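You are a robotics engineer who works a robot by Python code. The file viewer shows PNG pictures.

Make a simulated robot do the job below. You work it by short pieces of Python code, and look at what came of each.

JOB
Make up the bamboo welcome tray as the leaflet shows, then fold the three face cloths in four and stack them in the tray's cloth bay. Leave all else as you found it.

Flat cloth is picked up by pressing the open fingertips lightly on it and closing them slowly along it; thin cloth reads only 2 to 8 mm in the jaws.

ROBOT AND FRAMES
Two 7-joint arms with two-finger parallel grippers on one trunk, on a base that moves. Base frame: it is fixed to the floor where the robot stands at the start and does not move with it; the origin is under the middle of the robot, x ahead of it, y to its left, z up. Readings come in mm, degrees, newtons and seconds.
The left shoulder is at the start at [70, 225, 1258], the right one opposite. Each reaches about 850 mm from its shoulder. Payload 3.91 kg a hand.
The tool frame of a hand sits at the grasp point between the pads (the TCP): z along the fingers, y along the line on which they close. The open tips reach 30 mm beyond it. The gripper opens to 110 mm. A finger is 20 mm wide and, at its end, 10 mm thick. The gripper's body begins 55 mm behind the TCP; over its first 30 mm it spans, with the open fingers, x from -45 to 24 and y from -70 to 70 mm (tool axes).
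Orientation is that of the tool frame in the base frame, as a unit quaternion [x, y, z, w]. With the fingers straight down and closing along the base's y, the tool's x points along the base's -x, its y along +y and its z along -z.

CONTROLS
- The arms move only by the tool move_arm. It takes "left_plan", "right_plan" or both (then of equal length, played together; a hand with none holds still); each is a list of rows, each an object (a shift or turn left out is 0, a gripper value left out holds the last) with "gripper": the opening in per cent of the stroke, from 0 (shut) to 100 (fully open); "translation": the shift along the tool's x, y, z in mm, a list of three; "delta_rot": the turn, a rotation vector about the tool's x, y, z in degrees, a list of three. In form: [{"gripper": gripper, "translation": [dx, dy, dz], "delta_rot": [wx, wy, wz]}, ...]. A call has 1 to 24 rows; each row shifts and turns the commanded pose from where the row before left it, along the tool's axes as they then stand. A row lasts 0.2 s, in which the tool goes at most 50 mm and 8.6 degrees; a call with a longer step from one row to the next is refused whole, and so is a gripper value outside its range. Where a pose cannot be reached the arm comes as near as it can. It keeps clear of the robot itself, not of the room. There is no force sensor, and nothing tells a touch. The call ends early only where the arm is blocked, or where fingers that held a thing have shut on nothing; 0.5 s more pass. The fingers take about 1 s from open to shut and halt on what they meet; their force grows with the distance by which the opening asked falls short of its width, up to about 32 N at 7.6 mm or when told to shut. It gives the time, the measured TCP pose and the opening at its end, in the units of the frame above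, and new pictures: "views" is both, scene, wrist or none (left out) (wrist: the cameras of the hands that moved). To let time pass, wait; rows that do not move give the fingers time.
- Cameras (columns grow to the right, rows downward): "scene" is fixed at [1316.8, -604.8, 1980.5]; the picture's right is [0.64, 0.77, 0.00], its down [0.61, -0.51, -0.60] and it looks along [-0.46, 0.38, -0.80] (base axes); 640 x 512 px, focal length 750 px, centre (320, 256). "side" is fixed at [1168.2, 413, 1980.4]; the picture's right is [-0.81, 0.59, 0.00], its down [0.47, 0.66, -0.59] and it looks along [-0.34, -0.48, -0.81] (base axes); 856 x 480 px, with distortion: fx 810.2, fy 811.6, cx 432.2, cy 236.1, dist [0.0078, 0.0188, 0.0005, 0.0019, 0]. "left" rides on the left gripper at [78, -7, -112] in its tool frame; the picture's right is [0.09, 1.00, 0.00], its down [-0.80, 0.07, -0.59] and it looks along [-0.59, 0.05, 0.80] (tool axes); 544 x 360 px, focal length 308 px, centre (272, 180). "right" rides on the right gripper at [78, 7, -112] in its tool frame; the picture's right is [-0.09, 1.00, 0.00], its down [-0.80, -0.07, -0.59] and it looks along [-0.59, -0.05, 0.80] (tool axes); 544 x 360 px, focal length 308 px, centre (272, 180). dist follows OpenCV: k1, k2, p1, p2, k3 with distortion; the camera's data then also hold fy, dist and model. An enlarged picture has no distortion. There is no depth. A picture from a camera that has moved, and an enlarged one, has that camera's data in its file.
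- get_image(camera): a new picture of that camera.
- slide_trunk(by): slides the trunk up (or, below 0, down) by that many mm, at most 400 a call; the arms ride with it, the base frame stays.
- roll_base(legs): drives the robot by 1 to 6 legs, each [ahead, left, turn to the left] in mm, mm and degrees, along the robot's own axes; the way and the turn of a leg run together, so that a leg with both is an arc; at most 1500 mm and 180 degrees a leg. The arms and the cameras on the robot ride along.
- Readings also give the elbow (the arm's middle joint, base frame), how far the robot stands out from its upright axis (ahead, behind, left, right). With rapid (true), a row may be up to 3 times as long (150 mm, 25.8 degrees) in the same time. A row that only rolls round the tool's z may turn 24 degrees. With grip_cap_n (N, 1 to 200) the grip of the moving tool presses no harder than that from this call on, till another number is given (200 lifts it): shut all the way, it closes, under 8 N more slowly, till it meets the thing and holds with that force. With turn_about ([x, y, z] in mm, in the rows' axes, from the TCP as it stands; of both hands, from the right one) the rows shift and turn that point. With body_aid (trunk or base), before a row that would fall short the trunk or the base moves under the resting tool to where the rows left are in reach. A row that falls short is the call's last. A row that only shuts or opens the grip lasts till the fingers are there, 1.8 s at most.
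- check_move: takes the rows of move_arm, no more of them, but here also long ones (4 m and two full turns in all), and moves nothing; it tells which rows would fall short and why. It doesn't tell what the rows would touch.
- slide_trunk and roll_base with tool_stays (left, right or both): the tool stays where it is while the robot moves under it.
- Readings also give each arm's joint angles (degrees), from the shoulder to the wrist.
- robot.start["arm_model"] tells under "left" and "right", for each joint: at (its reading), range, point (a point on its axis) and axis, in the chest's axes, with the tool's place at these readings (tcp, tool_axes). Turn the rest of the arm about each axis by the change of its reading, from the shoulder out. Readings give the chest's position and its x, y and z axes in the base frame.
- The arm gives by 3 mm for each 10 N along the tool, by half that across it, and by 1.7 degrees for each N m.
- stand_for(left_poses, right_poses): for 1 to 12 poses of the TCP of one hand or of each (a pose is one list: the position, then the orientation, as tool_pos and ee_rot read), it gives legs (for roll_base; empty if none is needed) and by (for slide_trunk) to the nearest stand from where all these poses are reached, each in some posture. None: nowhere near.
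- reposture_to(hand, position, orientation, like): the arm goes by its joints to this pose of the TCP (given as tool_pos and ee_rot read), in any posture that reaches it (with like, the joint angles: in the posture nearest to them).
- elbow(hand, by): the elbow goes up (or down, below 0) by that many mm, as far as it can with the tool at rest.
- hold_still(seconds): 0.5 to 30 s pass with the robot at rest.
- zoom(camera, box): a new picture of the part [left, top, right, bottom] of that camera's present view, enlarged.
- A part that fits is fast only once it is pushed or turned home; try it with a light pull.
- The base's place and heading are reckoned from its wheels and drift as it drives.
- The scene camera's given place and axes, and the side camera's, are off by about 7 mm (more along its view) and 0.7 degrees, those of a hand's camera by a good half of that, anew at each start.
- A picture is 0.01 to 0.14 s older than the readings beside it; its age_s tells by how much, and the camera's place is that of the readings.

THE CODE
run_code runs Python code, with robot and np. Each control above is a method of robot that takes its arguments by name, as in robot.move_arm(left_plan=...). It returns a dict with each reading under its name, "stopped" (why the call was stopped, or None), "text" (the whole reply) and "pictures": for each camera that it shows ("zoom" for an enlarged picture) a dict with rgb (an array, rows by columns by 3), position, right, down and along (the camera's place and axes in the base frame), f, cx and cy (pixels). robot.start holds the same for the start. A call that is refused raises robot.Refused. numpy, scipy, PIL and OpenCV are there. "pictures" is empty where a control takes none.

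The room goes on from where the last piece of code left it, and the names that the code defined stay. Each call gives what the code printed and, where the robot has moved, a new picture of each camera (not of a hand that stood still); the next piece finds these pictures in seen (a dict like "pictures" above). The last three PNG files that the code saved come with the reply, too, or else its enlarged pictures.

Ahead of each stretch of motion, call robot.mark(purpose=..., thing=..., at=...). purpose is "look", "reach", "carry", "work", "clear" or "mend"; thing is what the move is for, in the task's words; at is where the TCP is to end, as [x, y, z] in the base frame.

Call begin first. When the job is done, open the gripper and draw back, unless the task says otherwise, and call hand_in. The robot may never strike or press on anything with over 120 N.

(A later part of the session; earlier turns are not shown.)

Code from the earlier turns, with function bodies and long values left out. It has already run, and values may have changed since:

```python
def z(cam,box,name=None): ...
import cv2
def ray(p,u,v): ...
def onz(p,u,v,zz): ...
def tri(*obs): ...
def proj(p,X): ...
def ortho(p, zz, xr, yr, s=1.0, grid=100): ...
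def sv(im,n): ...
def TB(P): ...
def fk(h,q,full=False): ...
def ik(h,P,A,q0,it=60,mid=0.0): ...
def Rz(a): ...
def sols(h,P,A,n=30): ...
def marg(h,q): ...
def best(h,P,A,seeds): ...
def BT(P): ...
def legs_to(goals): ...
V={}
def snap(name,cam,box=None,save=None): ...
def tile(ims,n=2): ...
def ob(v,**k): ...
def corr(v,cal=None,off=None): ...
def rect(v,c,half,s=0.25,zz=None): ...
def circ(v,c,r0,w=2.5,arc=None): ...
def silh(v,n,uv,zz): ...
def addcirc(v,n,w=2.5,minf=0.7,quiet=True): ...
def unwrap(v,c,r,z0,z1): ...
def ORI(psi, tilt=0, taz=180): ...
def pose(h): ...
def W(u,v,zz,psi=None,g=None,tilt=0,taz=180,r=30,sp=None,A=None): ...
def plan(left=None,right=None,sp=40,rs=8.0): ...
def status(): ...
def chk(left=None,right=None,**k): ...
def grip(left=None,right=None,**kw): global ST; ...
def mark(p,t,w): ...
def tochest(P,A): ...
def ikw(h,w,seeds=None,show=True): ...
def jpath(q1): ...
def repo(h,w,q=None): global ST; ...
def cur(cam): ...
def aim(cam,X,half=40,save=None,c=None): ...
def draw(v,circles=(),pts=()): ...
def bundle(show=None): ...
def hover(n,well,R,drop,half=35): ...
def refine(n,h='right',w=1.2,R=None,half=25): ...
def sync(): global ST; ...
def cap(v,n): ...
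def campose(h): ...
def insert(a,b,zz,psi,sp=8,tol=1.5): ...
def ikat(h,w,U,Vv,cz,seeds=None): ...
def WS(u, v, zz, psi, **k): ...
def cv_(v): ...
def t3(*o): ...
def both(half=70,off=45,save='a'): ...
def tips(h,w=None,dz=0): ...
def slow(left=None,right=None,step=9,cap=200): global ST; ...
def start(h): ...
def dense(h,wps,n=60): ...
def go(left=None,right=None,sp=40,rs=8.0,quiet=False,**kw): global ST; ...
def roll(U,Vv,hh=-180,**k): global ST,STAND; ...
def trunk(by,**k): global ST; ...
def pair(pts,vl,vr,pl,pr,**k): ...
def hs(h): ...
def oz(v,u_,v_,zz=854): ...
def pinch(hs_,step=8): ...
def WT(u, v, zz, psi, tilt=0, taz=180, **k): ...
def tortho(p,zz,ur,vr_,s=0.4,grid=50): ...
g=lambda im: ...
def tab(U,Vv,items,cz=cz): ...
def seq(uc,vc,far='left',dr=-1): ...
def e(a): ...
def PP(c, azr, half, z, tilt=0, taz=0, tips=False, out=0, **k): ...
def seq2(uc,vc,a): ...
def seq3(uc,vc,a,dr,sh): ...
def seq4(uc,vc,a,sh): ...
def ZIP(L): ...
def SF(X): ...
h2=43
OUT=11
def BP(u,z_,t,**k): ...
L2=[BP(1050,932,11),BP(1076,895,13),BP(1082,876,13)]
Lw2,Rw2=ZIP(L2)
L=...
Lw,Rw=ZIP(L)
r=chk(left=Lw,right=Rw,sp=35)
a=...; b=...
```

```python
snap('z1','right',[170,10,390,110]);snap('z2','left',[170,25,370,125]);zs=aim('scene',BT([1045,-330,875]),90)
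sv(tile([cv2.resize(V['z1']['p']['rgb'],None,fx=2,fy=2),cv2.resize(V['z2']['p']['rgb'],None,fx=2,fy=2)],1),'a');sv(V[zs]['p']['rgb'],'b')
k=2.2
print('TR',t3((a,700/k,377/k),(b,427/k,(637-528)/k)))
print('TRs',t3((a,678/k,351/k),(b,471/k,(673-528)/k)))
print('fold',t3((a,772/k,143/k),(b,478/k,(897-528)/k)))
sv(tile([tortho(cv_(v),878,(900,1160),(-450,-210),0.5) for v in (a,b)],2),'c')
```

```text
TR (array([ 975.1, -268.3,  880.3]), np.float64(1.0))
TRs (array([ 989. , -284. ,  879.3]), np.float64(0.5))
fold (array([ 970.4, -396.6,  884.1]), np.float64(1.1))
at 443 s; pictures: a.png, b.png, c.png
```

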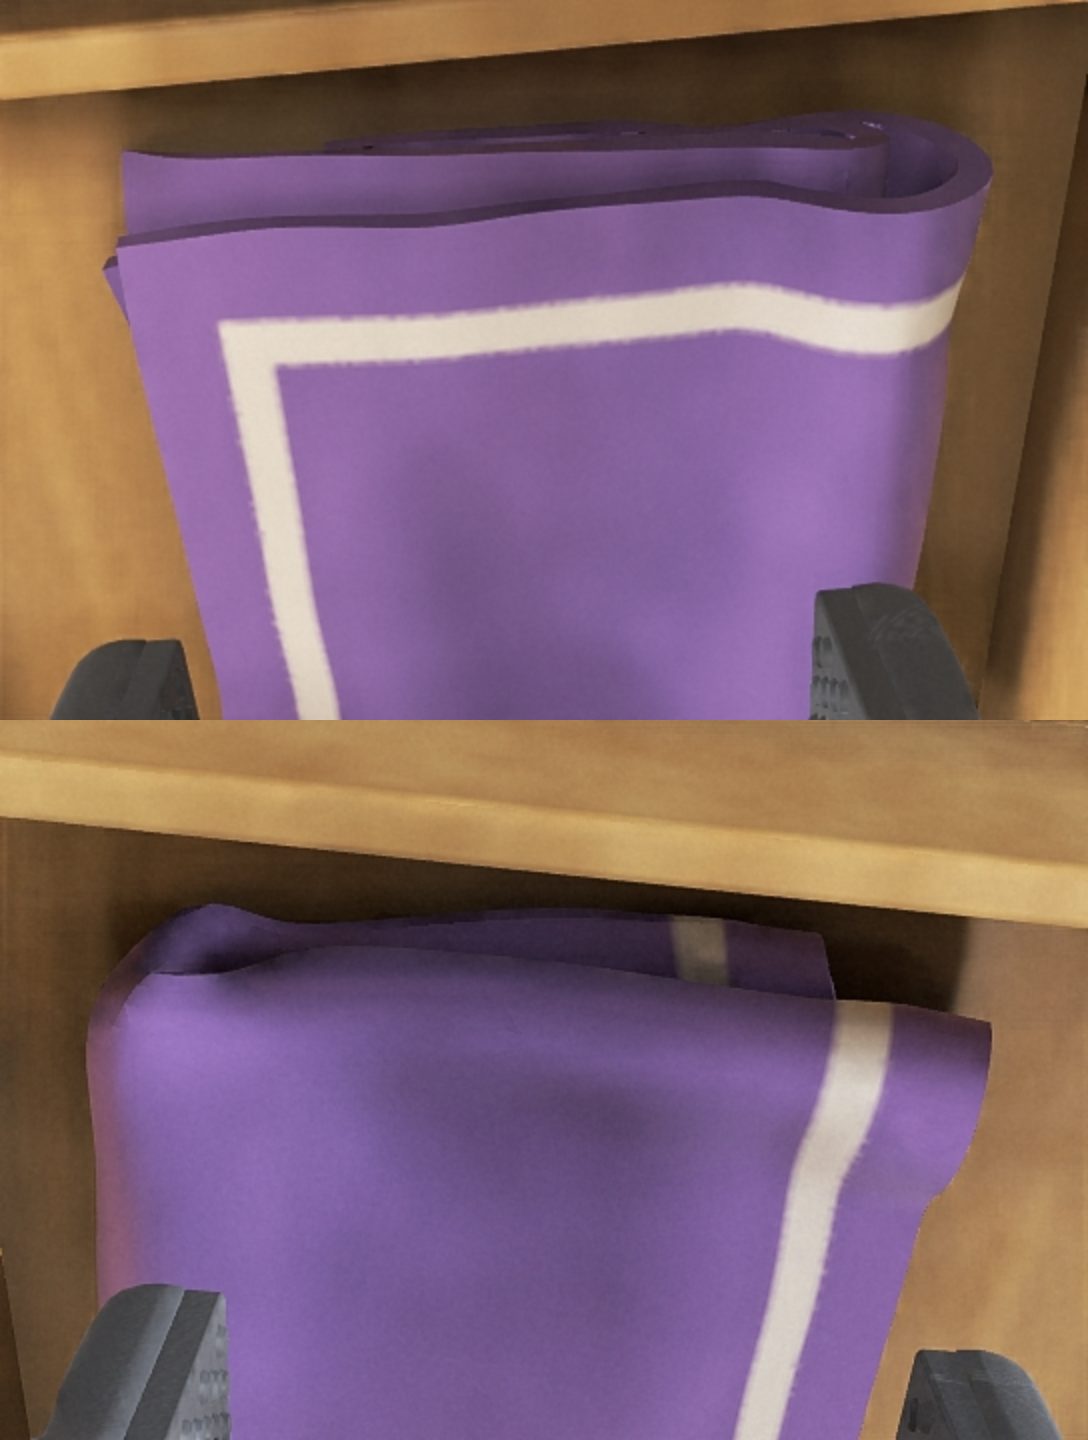

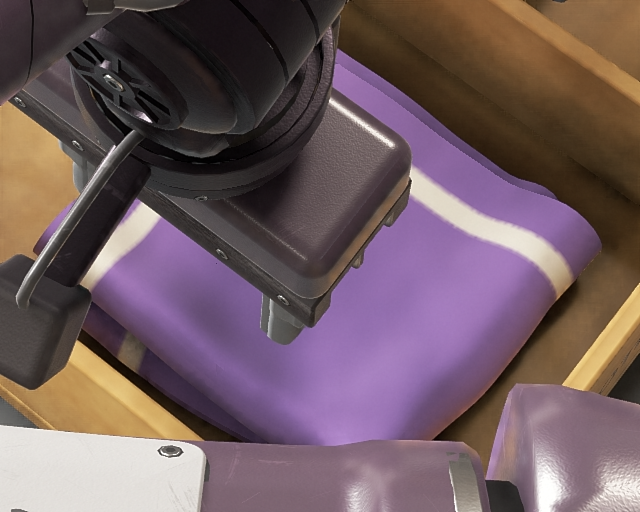

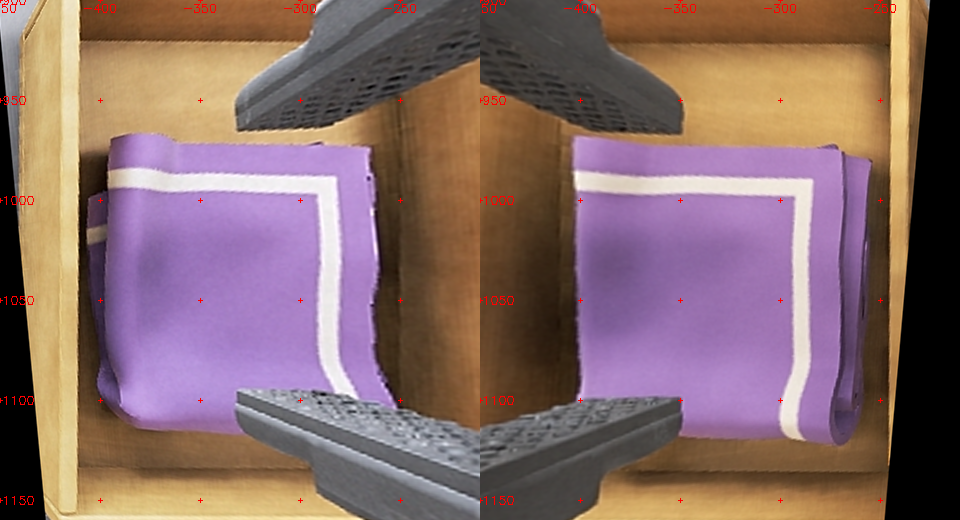

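```python
snap('z1','right',[175,15,285,88]);snap('z2','left',[290,120,360,185]);snap('z3','left',[280,30,370,90])
def br(im,gm=0.6): return (255*(im/255.)**gm).astype(np.uint8)
sv(cv2.resize(br(V['z1']['p']['rgb']),None,fx=2.4,fy=2.4),'a');sv(tile([br(V['z2']['p']['rgb']),br(V['z3']['p']['rgb'])]),'b')
print(TB(cv_(b)['position']),TB(cv_(a)['position']))
```

```text
[1045.8 -173.3 1142. ] [1046.8 -505.  1142.1]
at 443 s; pictures: a.png, b.png
```

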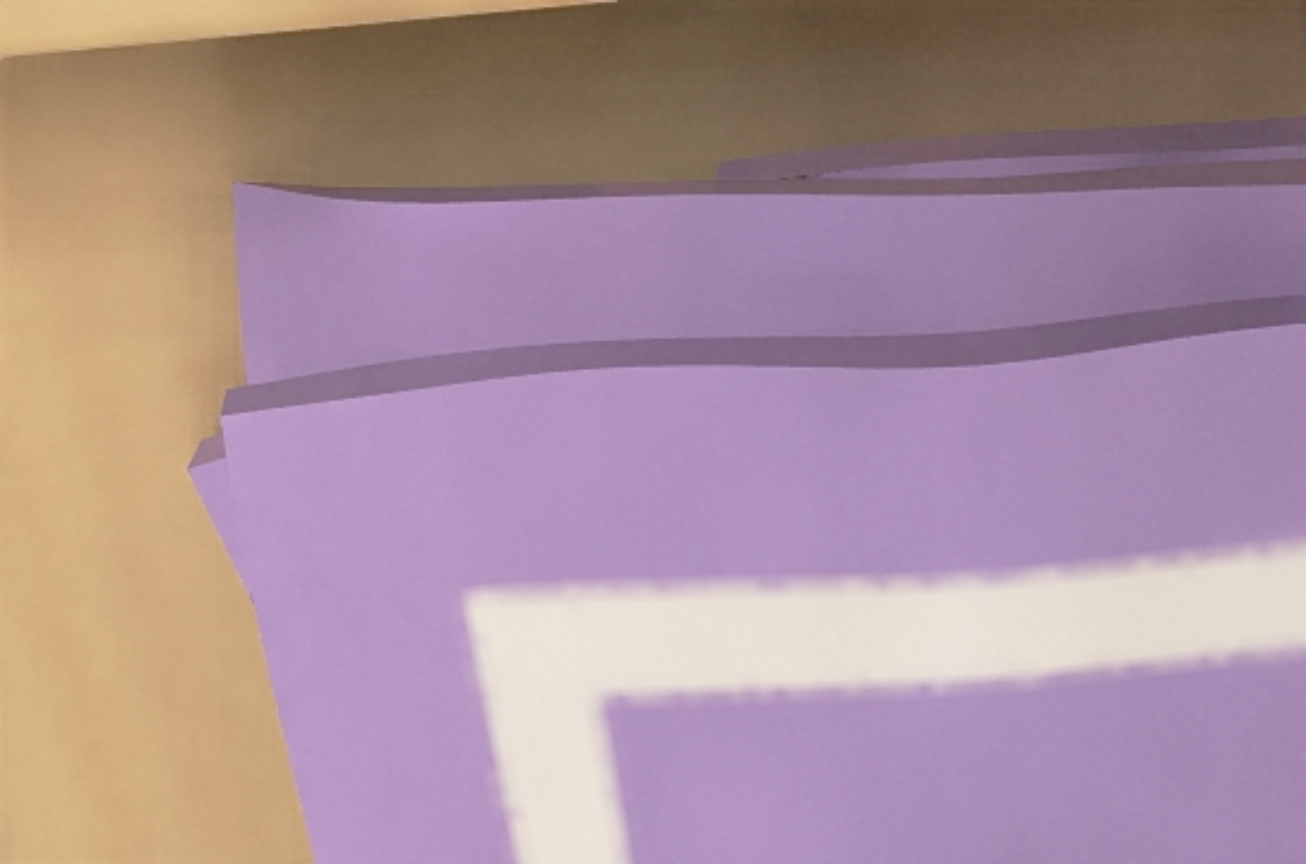

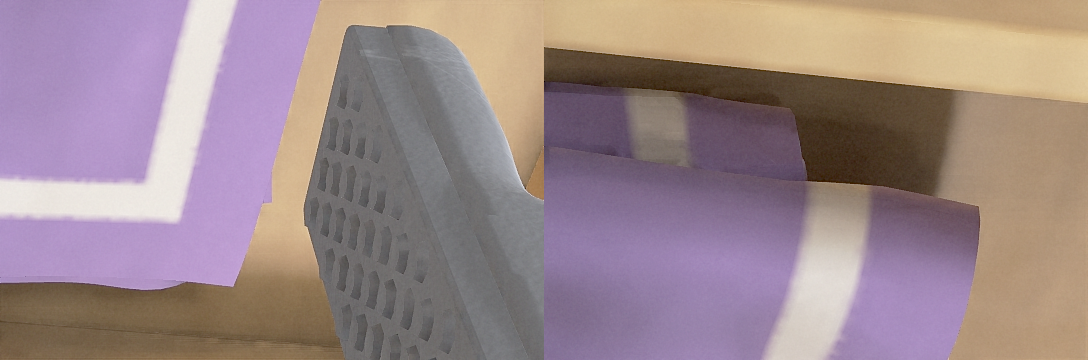

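```python
k=2.4
print('BL',t3(('z1',189/k,468/k),('z2',271,202)))
print('TR',t3(('z1',222/k,414/k),('z2',234,286)))
print('BR',oz('z1',235/k,184/k,872),oz('z1',235/k,184/k,864))
print('TL',oz('z1',720/k,163/k,860))
print('low fold',oz('z3',791-544,108,866))
```

```text
BL (array([ 967.3, -278.1,  864.4]), np.float64(0.6))
TR (array([ 975. , -268.4,  880.9]), np.float64(0.7))
BR [ 978.4 -256.1  872. ] [ 976.4 -258.5  864. ]
TL [1010.9 -261.4  860. ]
low fold [ 996.8 -401.7  866. ]
at 443 s; pictures: none, as the robot has not moved
```

```python
Ctr=np.array([975,-268.4]);D=e(-45)
p=Ctr+9*D
Lw=[WT(p[0]+8,p[1]-25,975,-55,g=52,r=30),WT(*p,915,-45,g=52,r=10),WT(*p,892,-45,g=52,sp=14)]
Rw=[WT(960,-160,1050,115,r=30,g=52),WT(900,-135,1050,130,g=52),WT(890,-130,1050,135,g=52)]
r=chk(left=Lw,right=Rw,sp=35)
if 'every row' in r['text']:
    mark('mend','purple face cloth',Lw[-1])
    go(left=Lw,right=Rw,sp=35)
    za=aim('left',BT([*p,876]),40);zb=aim('right',BT([*p,876]),40)
    sv(cv2.resize(br(V[za]['p']['rgb']),None,fx=2,fy=2),'a');sv(cv2.resize(br(V[zb]['p']['rgb']),None,fx=2,fy=2),'b')
```

```text
10 rows: every row is in reach
left 10 rows, err [-0.2 -0.6 -0.6] w 52.6
right 10 rows, err [ 0.5  1.2 -0.6] w 51.0
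at 446 s; pictures: scene, right, left, side, a.png, b.png
```

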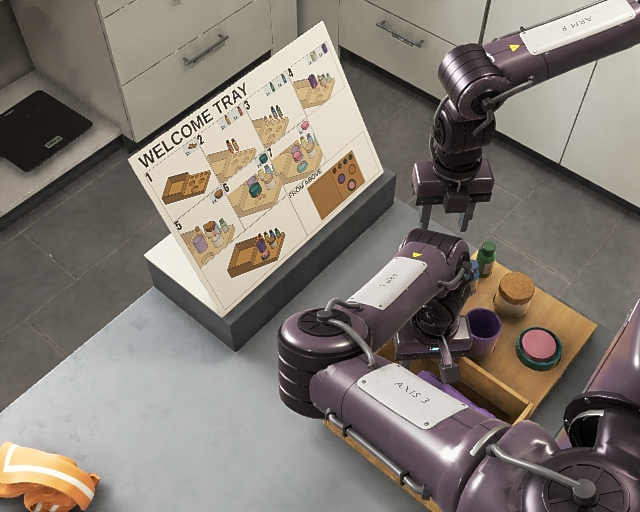

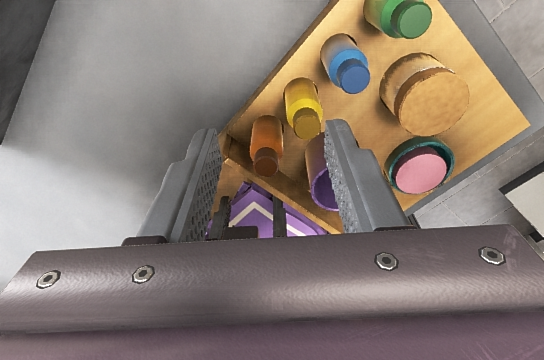

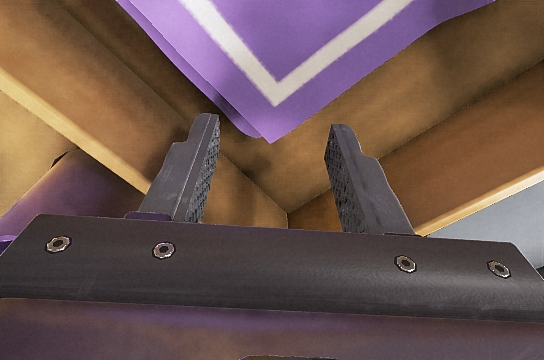

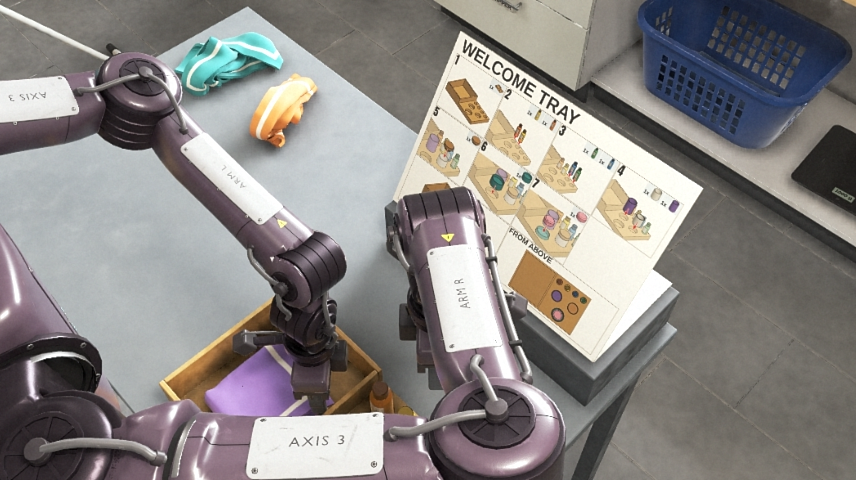

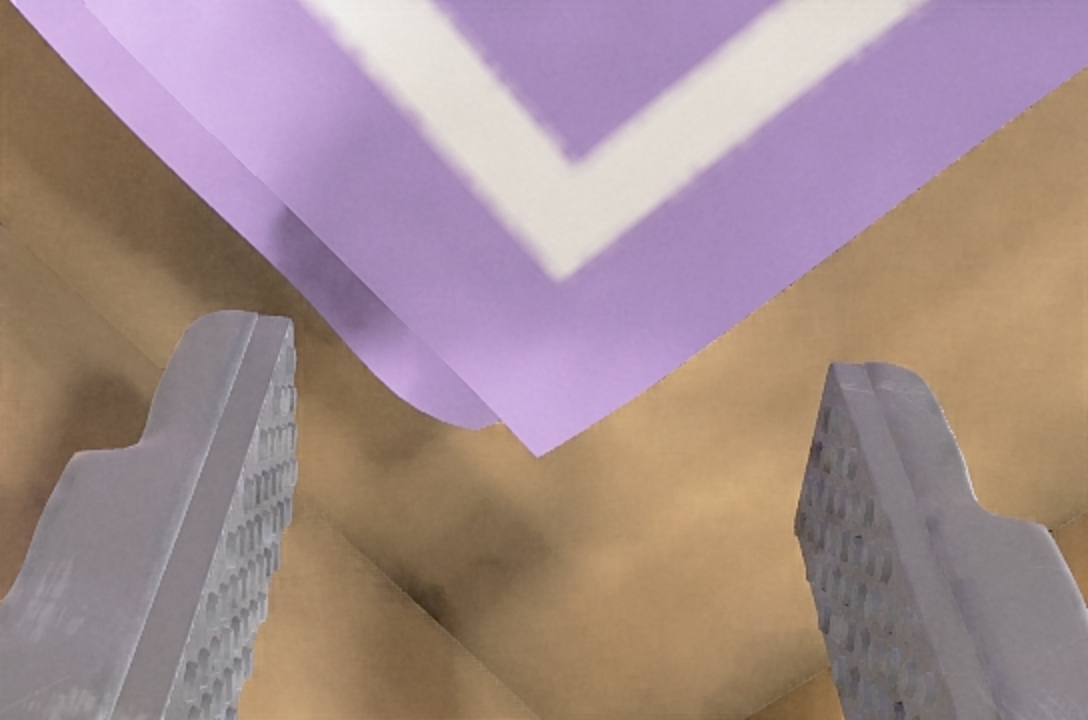

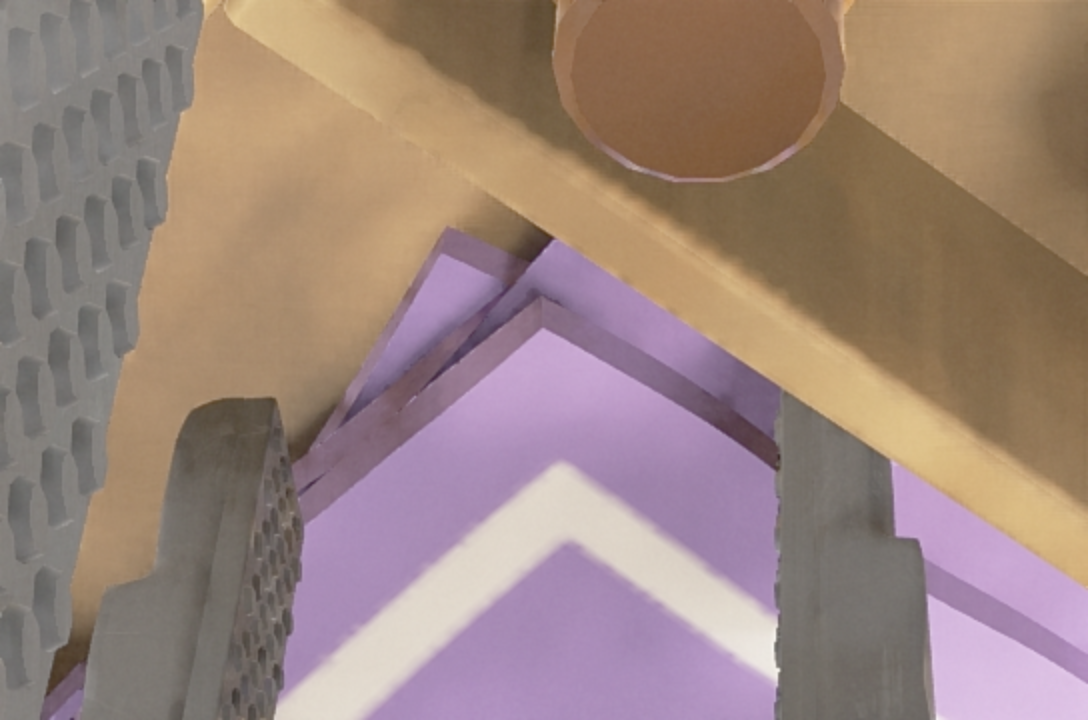

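```python
X=t3((za,538/2,456/2),(zb,542/2,329/2));print(X)
print(t3((za,560/2,281/2),(zb,562/2,462/2)))
print([oz(za,x/2,y/2,zz) for x,y in ((370,378),(270,265)) for zz in (870,876)])
print([oz('z1',x/2.4,y/2.4,zz) for x,y in ((400,203),(550,200)) for zz in (870,876)])
```

```text
(array([ 975.2, -268. ,  880.8]), np.float64(0.3))
(array([ 989.1, -282.7,  879.1]), np.float64(0.4))
[array([ 990.9, -255.9,  870. ]), array([ 992.7, -258.4,  876. ]), array([1008.1, -257.1,  870. ]), array([1009.2, -259.6,  876. ])]
[array([ 989.2, -258.9,  870. ]), array([ 990.4, -257.1,  876. ]), array([ 999.8, -259.7,  870. ]), array([1000.8, -257.8,  876. ])]
at 446 s; pictures: none, as the robot has not moved
```

```python
p=np.array([975.2,-268])+9*D
Lw=[WT(*p,875.6,-45,g=50,sp=10)]
mark('mend','purple face cloth',Lw[-1])
go(left=Lw);pinch(['left'])
za=aim('left',BT([*p,876]),40);zb=aim('right',BT([*p,876]),40)
sv(cv2.resize(br(V[za]['p']['rgb']),None,fx=2,fy=2),'a');sv(cv2.resize(br(V[zb]['p']['rgb']),None,fx=2,fy=2),'b')
```

```text
left 2 rows, err [0.  0.  0.2] w 49.8
left width 14.7 [ 981.2 -274.8  905.5] None
left width 2.9 None
at 451 s; pictures: scene, left, side, a.png, b.png
```

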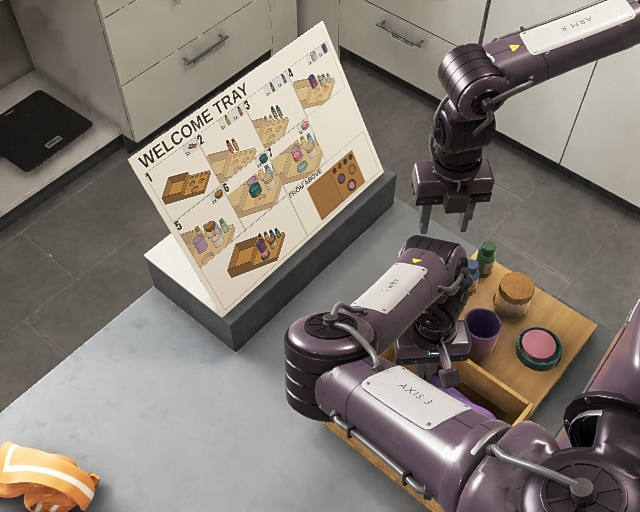

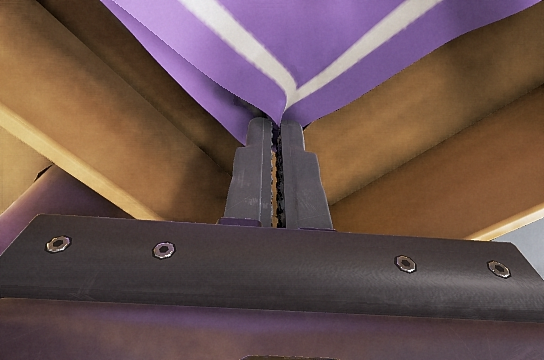

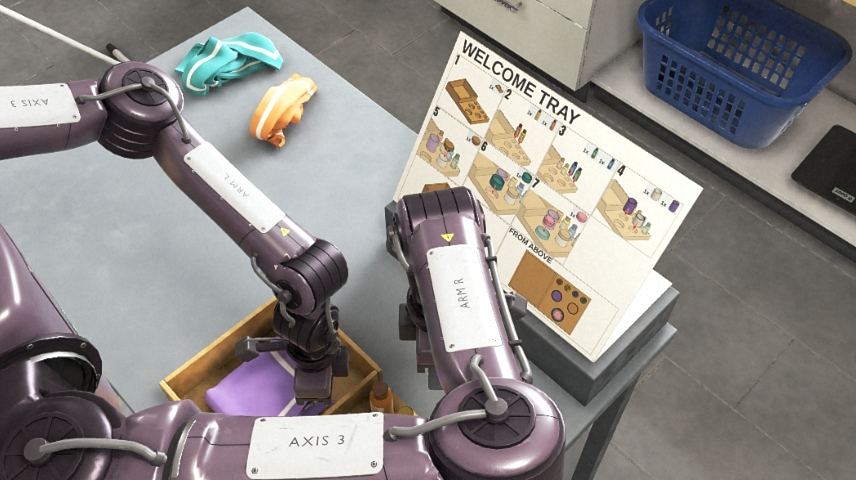

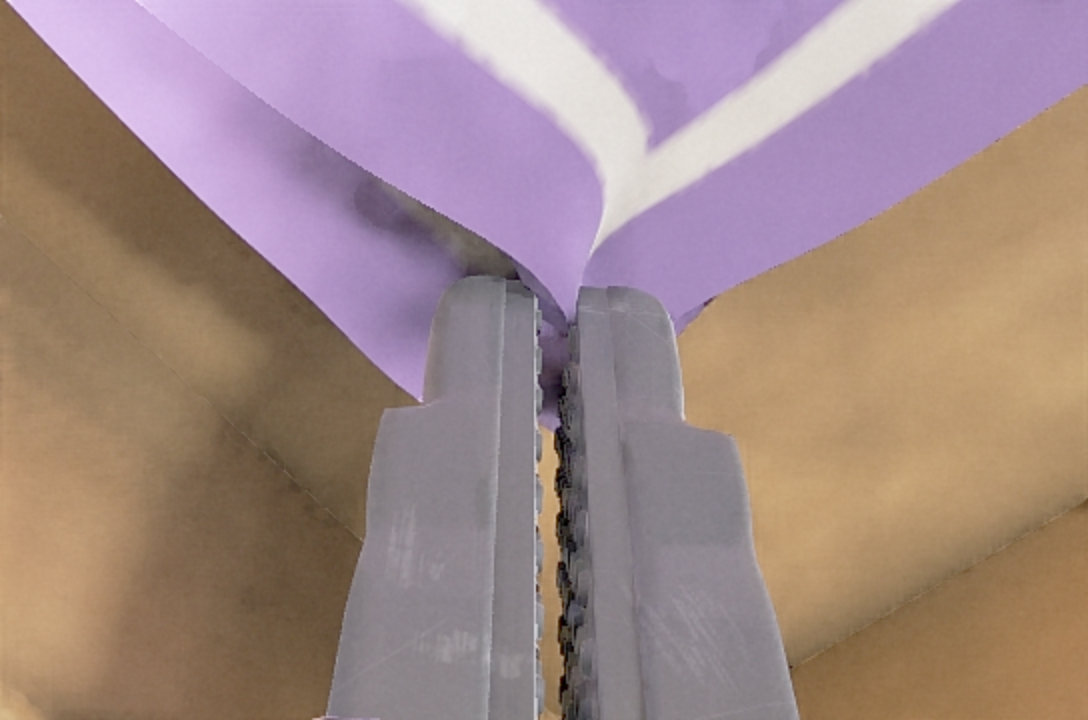

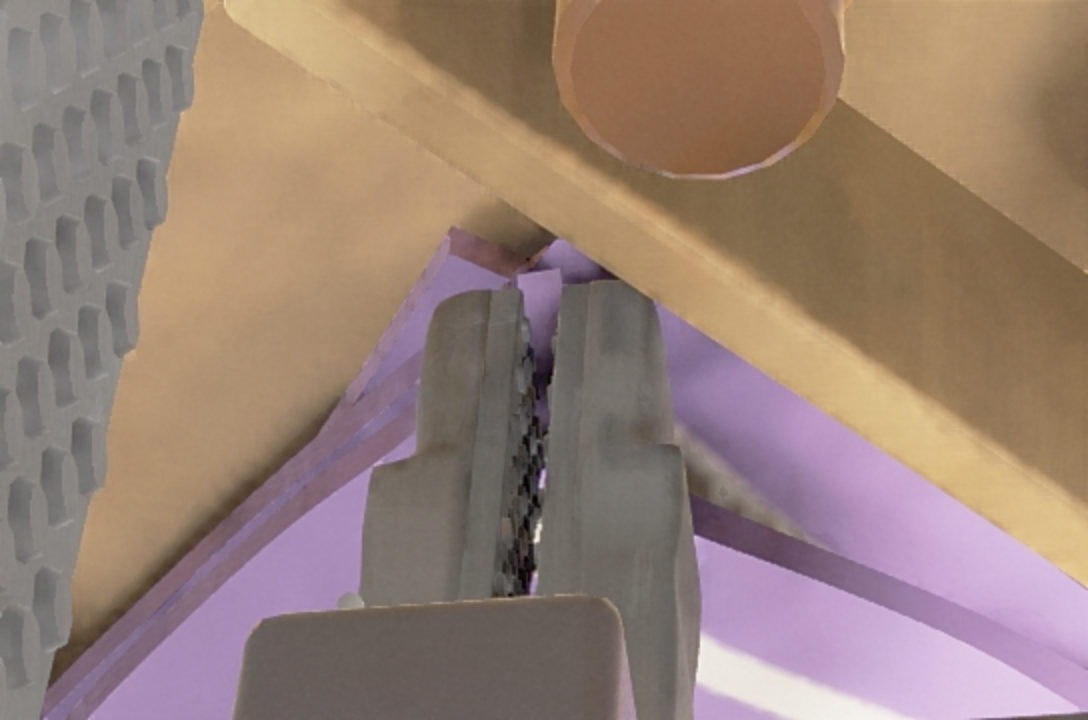

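```python
q=np.array([977,-257.5])+10*D
Lw=[WT(*(p+15*D),915,-45,r=25),WT(*(p+70*D+[-5,-10]),955,-45,8,135,r=30),WT(*(p+105*D+[-15,-25]),955,-45,15,135)]
Rw=[WT(895,-140,1050,135,g=56),WT(925,-190,1030,135,g=56,r=30),WT(*(q-12*D),975,135,g=56)]
r=chk(left=Lw,right=Rw,sp=22)
if 'every row' in r['text']:
    mark('mend','purple face cloth',Lw[-1])
    go(left=Lw,right=Rw,sp=22)
    za=hs('left');zb=aim('right',BT([*q,876]),60)
    sv(cv2.resize(br(V[za]['p']['rgb']),None,fx=2,fy=2),'a');sv(cv2.resize(br(V[zb]['p']['rgb']),None,fx=2,fy=2),'b')
```

```text
11 rows: every row is in reach
left 11 rows, err [ 1.3 -0.4 -0.3] w 2.9
right 11 rows, err [ 0.5 -1.2  0.4] w 56.2
at 454 s; pictures: scene, right, left, side, a.png, b.png
```

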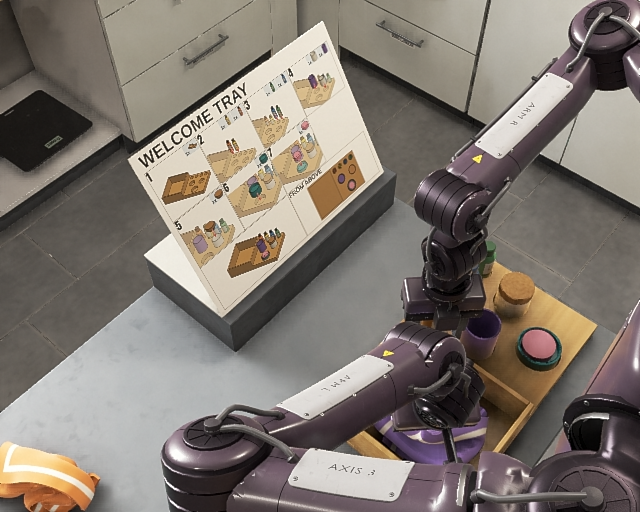

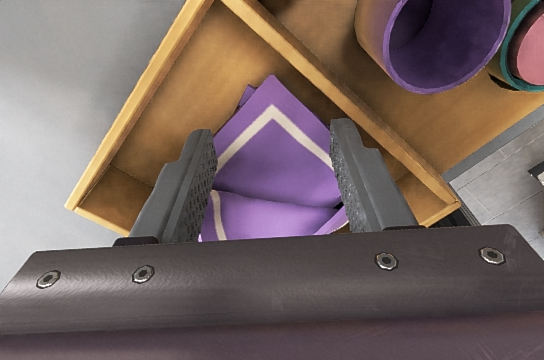

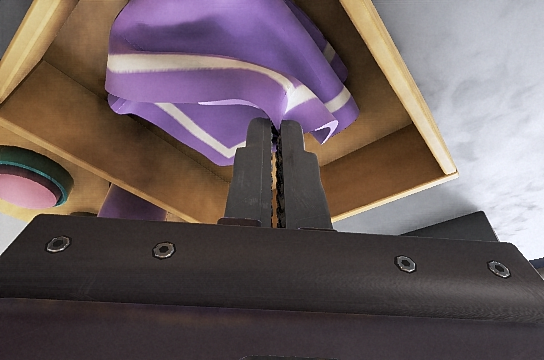

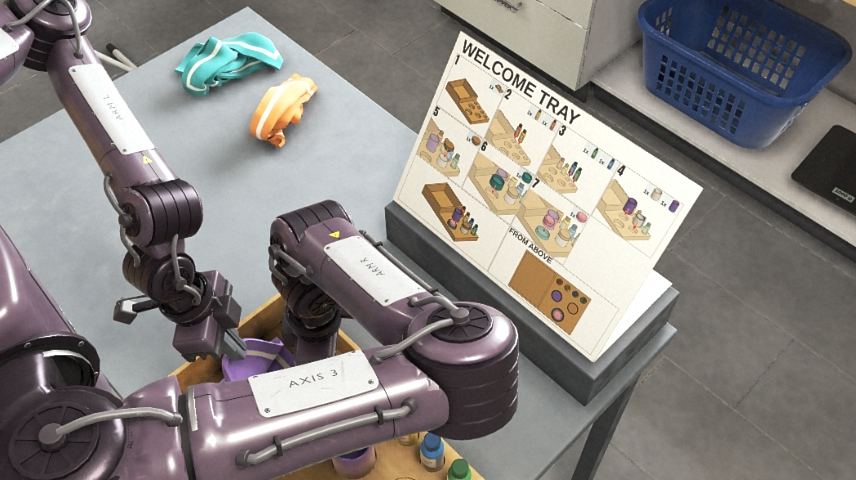

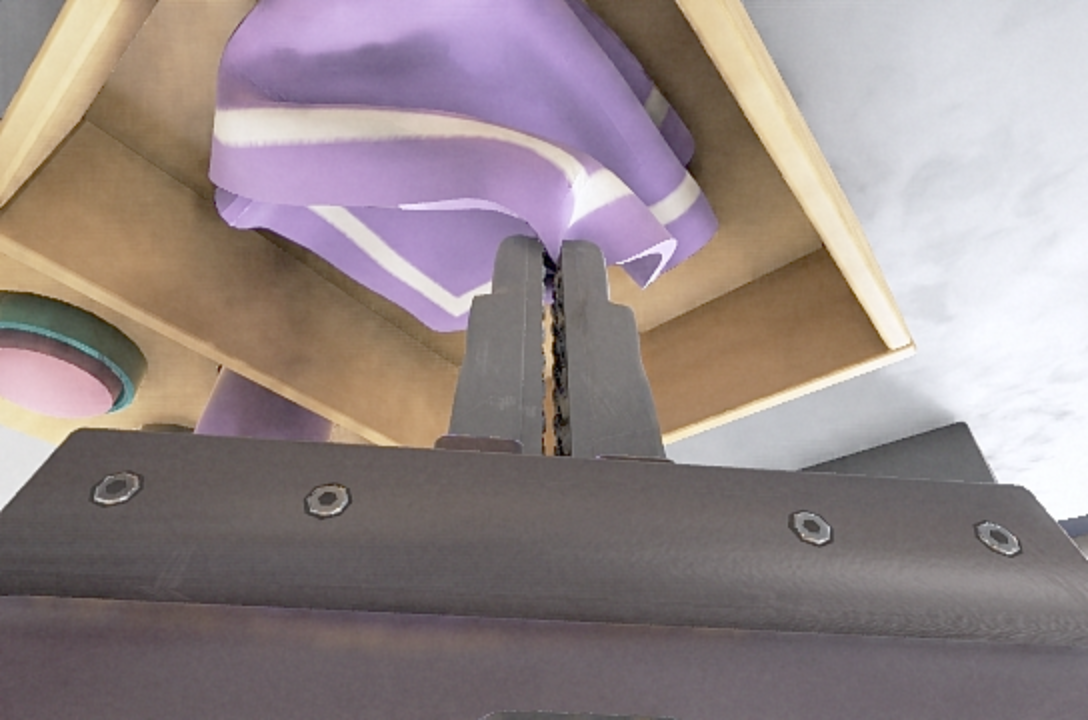

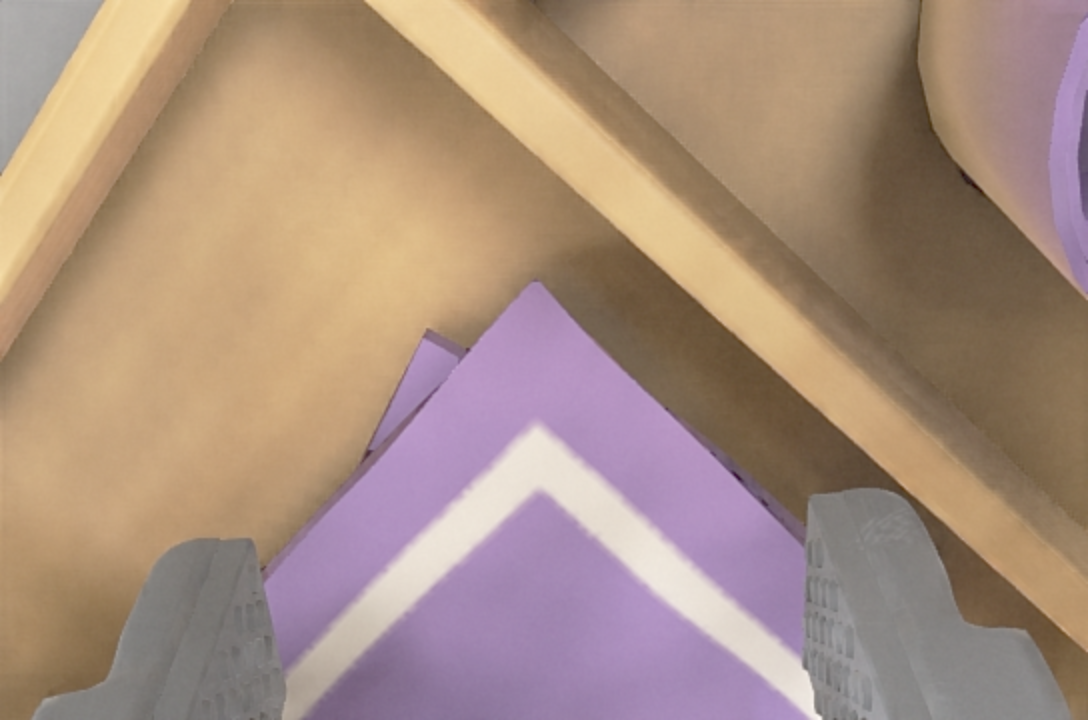

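```python
Xs=t3((za,457/2,316/2),(zb,537/2,423/2));print(Xs)
print(oz(zb,537/2,282/2,864),oz(zb,537/2,282/2,870),oz(zb,426/2,334/2,864.4))
```

```text
(array([ 990.3, -274.6,  873.6]), np.float64(0.2))
[ 976.9 -258.2  864. ] [ 975.7 -256.8  870. ] [ 967.8 -277.3  864.4]
at 454 s; pictures: none, as the robot has not moved
```

```python
q=np.array([977,-258.5])+12*D
Rw=[WT(*q,935,126,g=42,r=10),WT(*q,895,126,g=42,sp=20),WT(*q,868.5,126,g=42,sp=10)]
r=chk(right=Rw,sp=25)
if 'every row' in r['text']:
    mark('mend','purple face cloth',Rw[-1])
    go(right=Rw,sp=25);pinch(['right'])
    za=aim('left',BT([*q,876]),50);zb=aim('right',BT([*q,876]),40)
    sv(cv2.resize(br(V[za]['p']['rgb']),None,fx=2,fy=2),'a');sv(cv2.resize(br(V[zb]['p']['rgb']),None,fx=2,fy=2),'b')
```

```text
8 rows: every row is in reach
right 8 rows, err [0.1 0.4 0. ] w 42.2
right width 14.6 [ 985.5 -266.4  898.5] None
right width 4.5 None
at 464 s; pictures: scene, right, side, a.png, b.png
```

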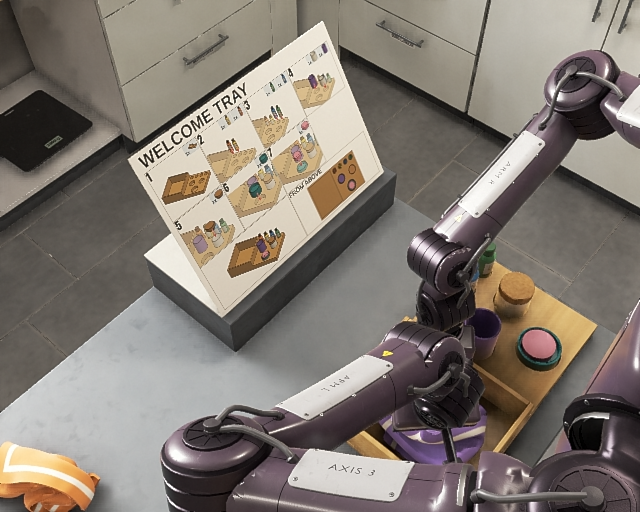

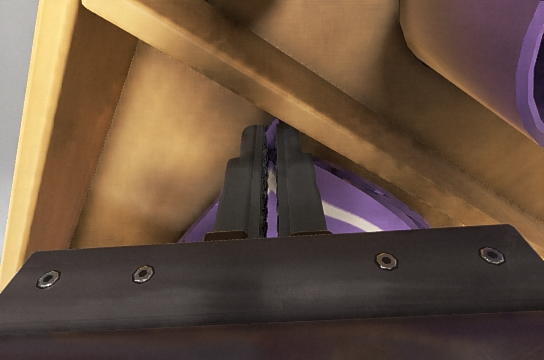

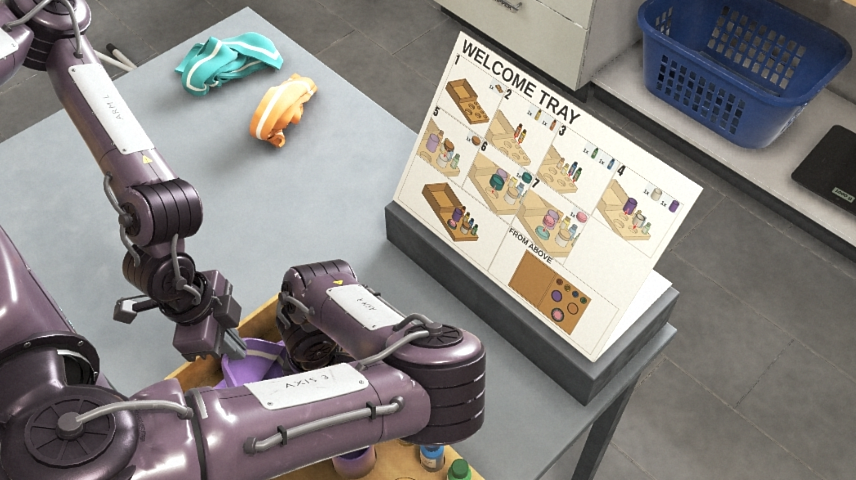

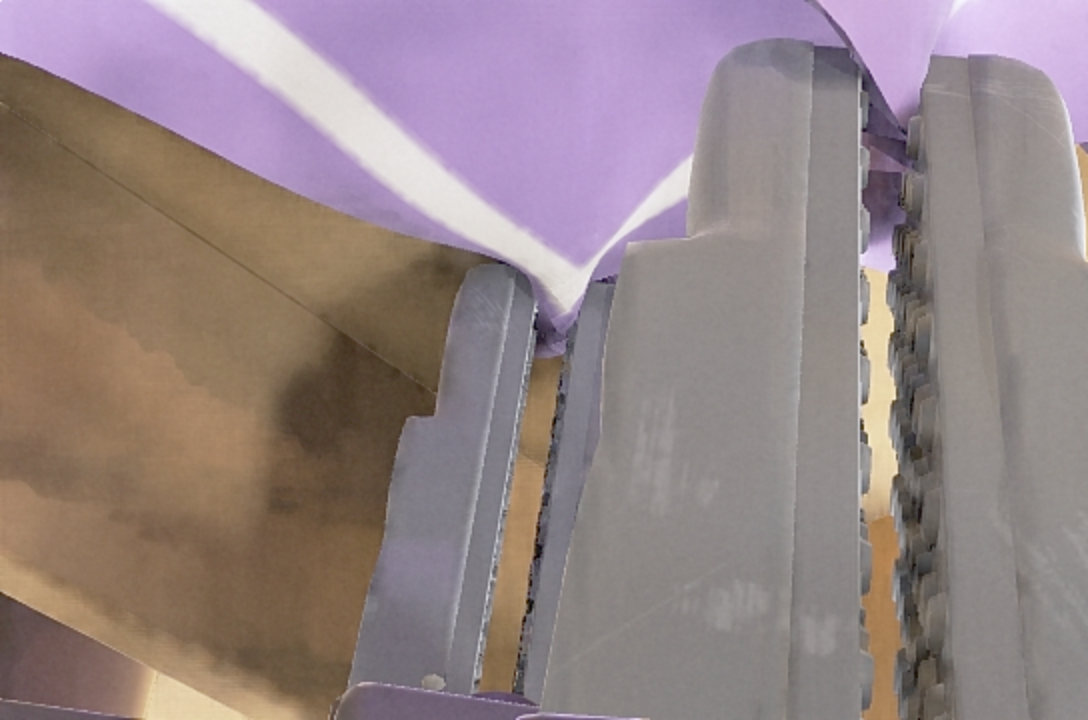

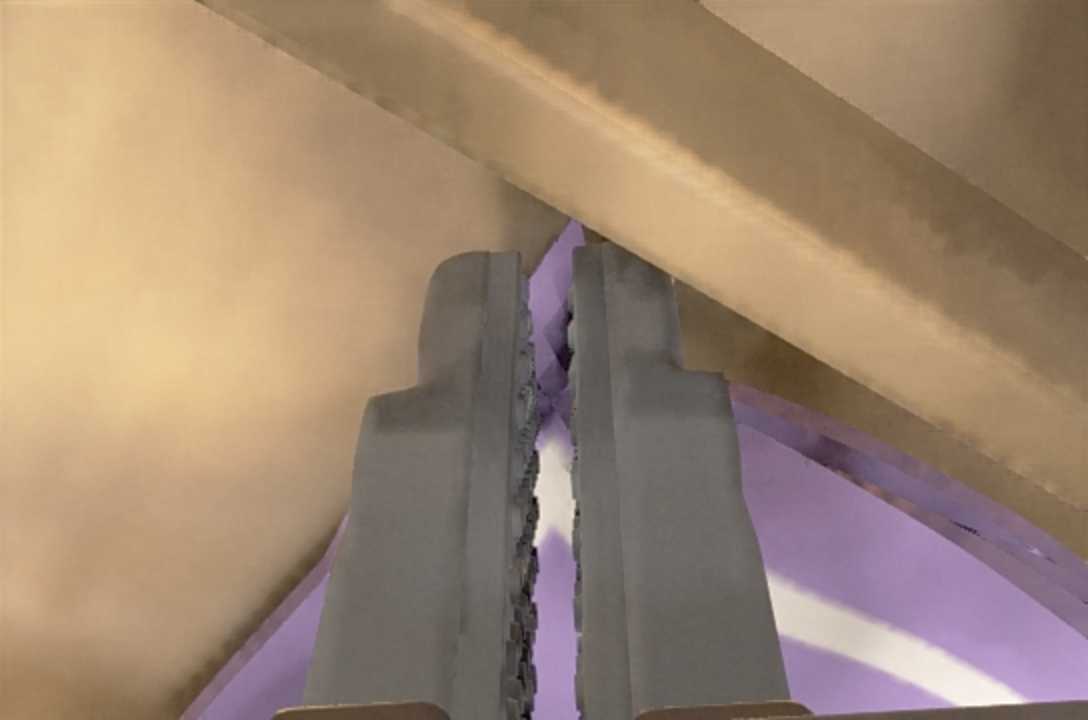

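```python
Lw=[WT(1035,-385,975,-45,12,135,r=30),WT(1010,-440,1020,-45,8,135)]
Rw=[WT(992,-272,930,126,r=30),WT(1000,-280,1020,130)]
r=chk(left=Lw,right=Rw,sp=20)
if 'every row' in r['text']:
    mark('mend','purple face cloth',Rw[-1])
    go(left=Lw,right=Rw,sp=20)
    za=hs('left');zb=hs('right')
    sv(cv2.resize(br(V[za]['p']['rgb']),None,fx=2,fy=2),'a');sv(cv2.resize(br(V[zb]['p']['rgb']),None,fx=2,fy=2),'b')
```

```text
9 rows: every row is in reach
left 9 rows, err [ 0.3 -0.2 -0.9] w 2.9
right 9 rows, err [-0.4 -0.4  0. ] w 4.3
at 467 s; pictures: scene, right, left, side, a.png, b.png
```

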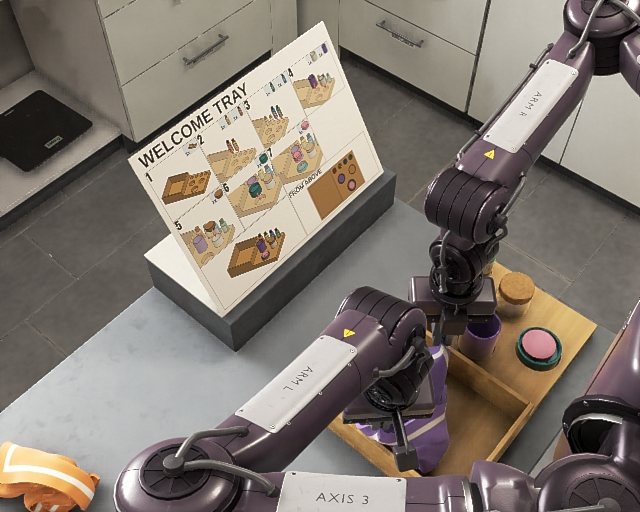

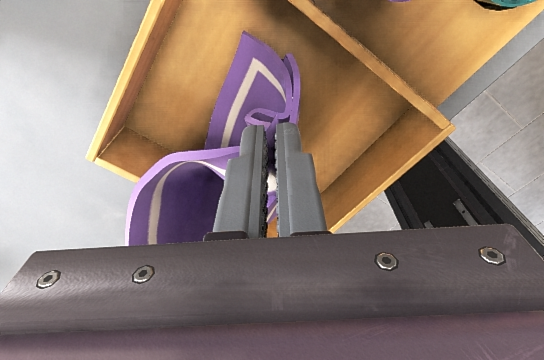

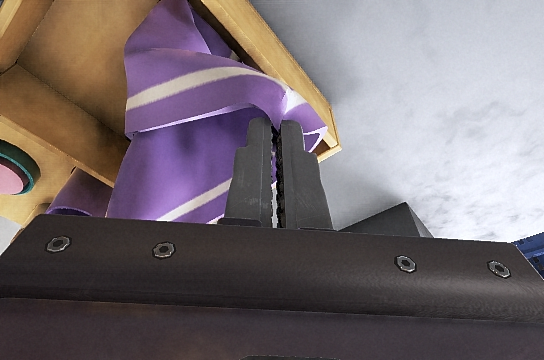

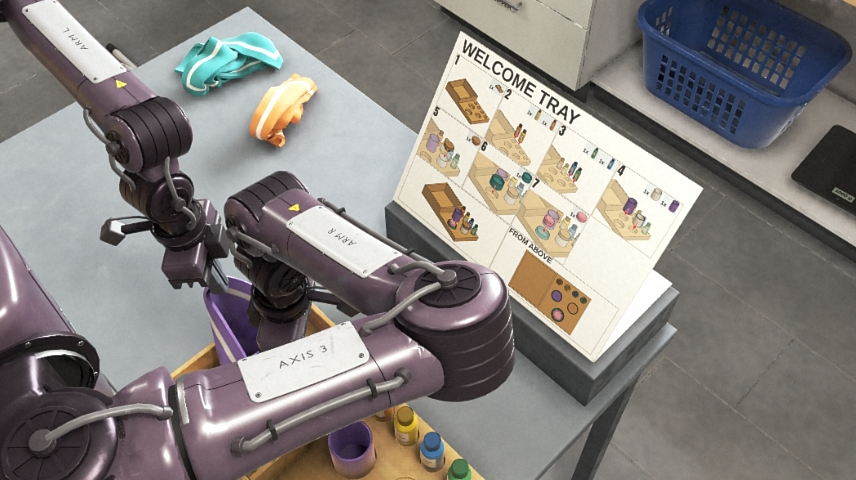

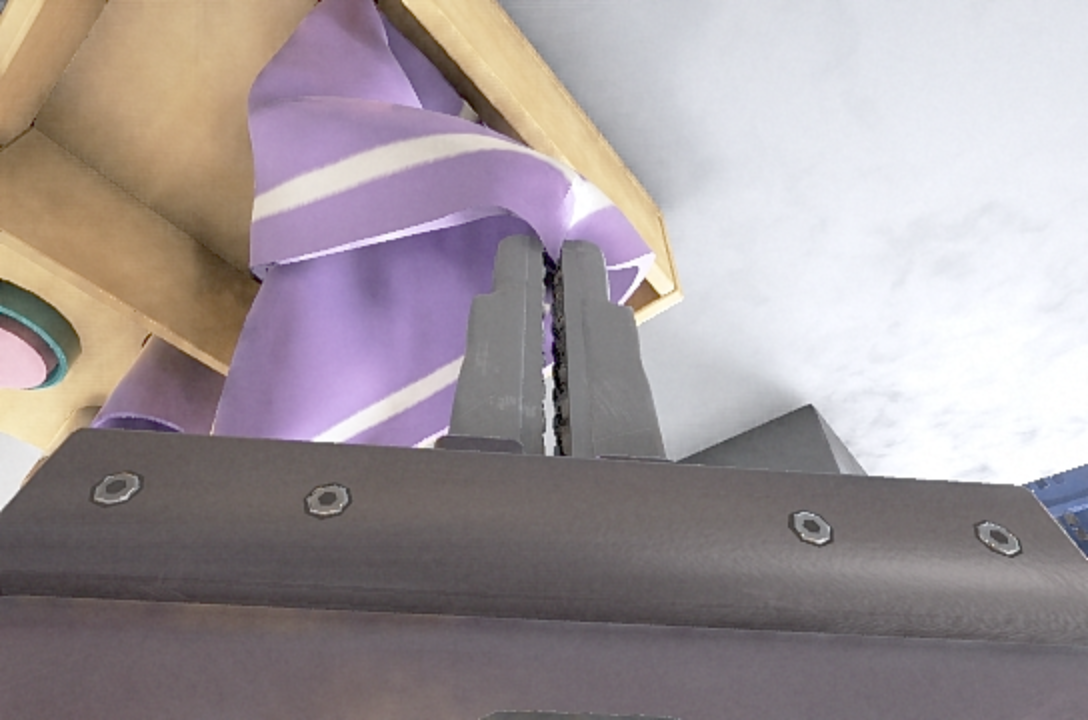

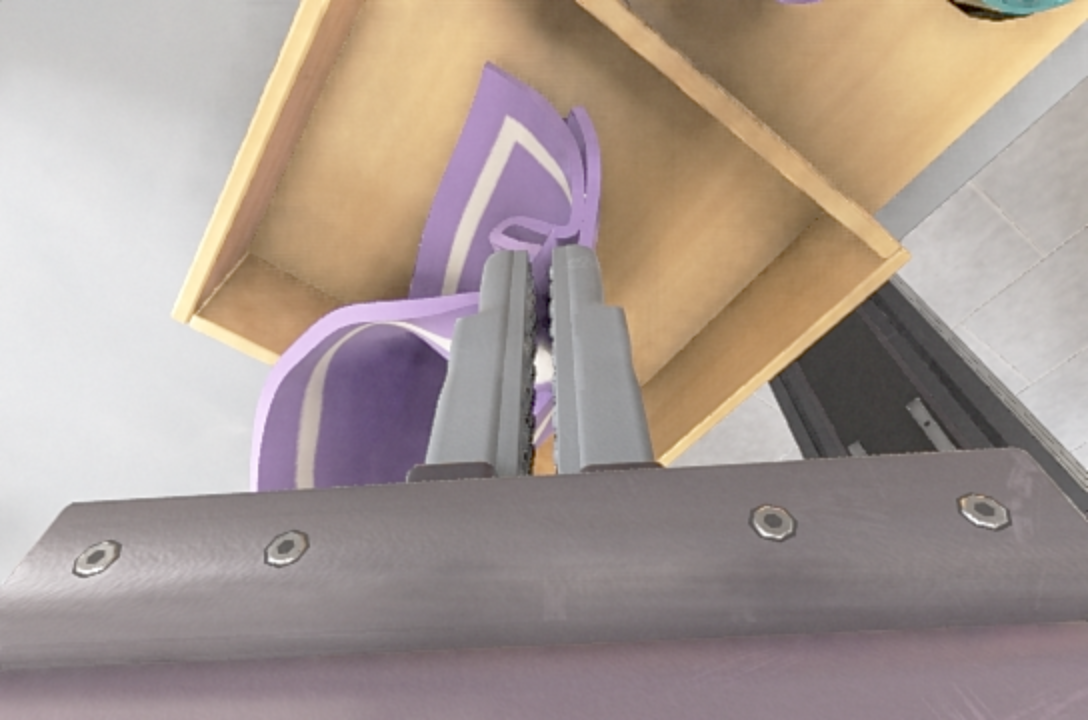

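```python
Lw=[WT(1000,-470,1110,-35,5,120,r=30),WT(985,-522,1195,-25,5,90)]
Rw=[WT(995,-285,1110,135,r=30),WT(985,-292,1195,135)]
r=chk(left=Lw,right=Rw,sp=25)
if 'every row' in r['text']:
    mark('mend','purple face cloth',Rw[-1])
    go(left=Lw,right=Rw,sp=25)
    status()
```

```text
9 rows: every row is in reach
left 9 rows, err [ 0.4  0.3 -0.1] w 2.6
right 9 rows, err [ 1.  -0.7 -0.4] w 4.3
left [ 985.4 -524.3 1224.8] psi 334.8 tilt 5.2 w 2.6 [ 129.   54. -117.  133.  -74.   21.  142.] elb [1124. -801. 1529.]
right [ 986.  -292.7 1224.6] psi 135.2 tilt 0.2 w 4.3 [ 124.   24. -108.  123.  -70.   23.   53.] elb [1039.  -14. 1566.]
t 470.0 stopped None
at 470 s; pictures: scene, right, left, side
```

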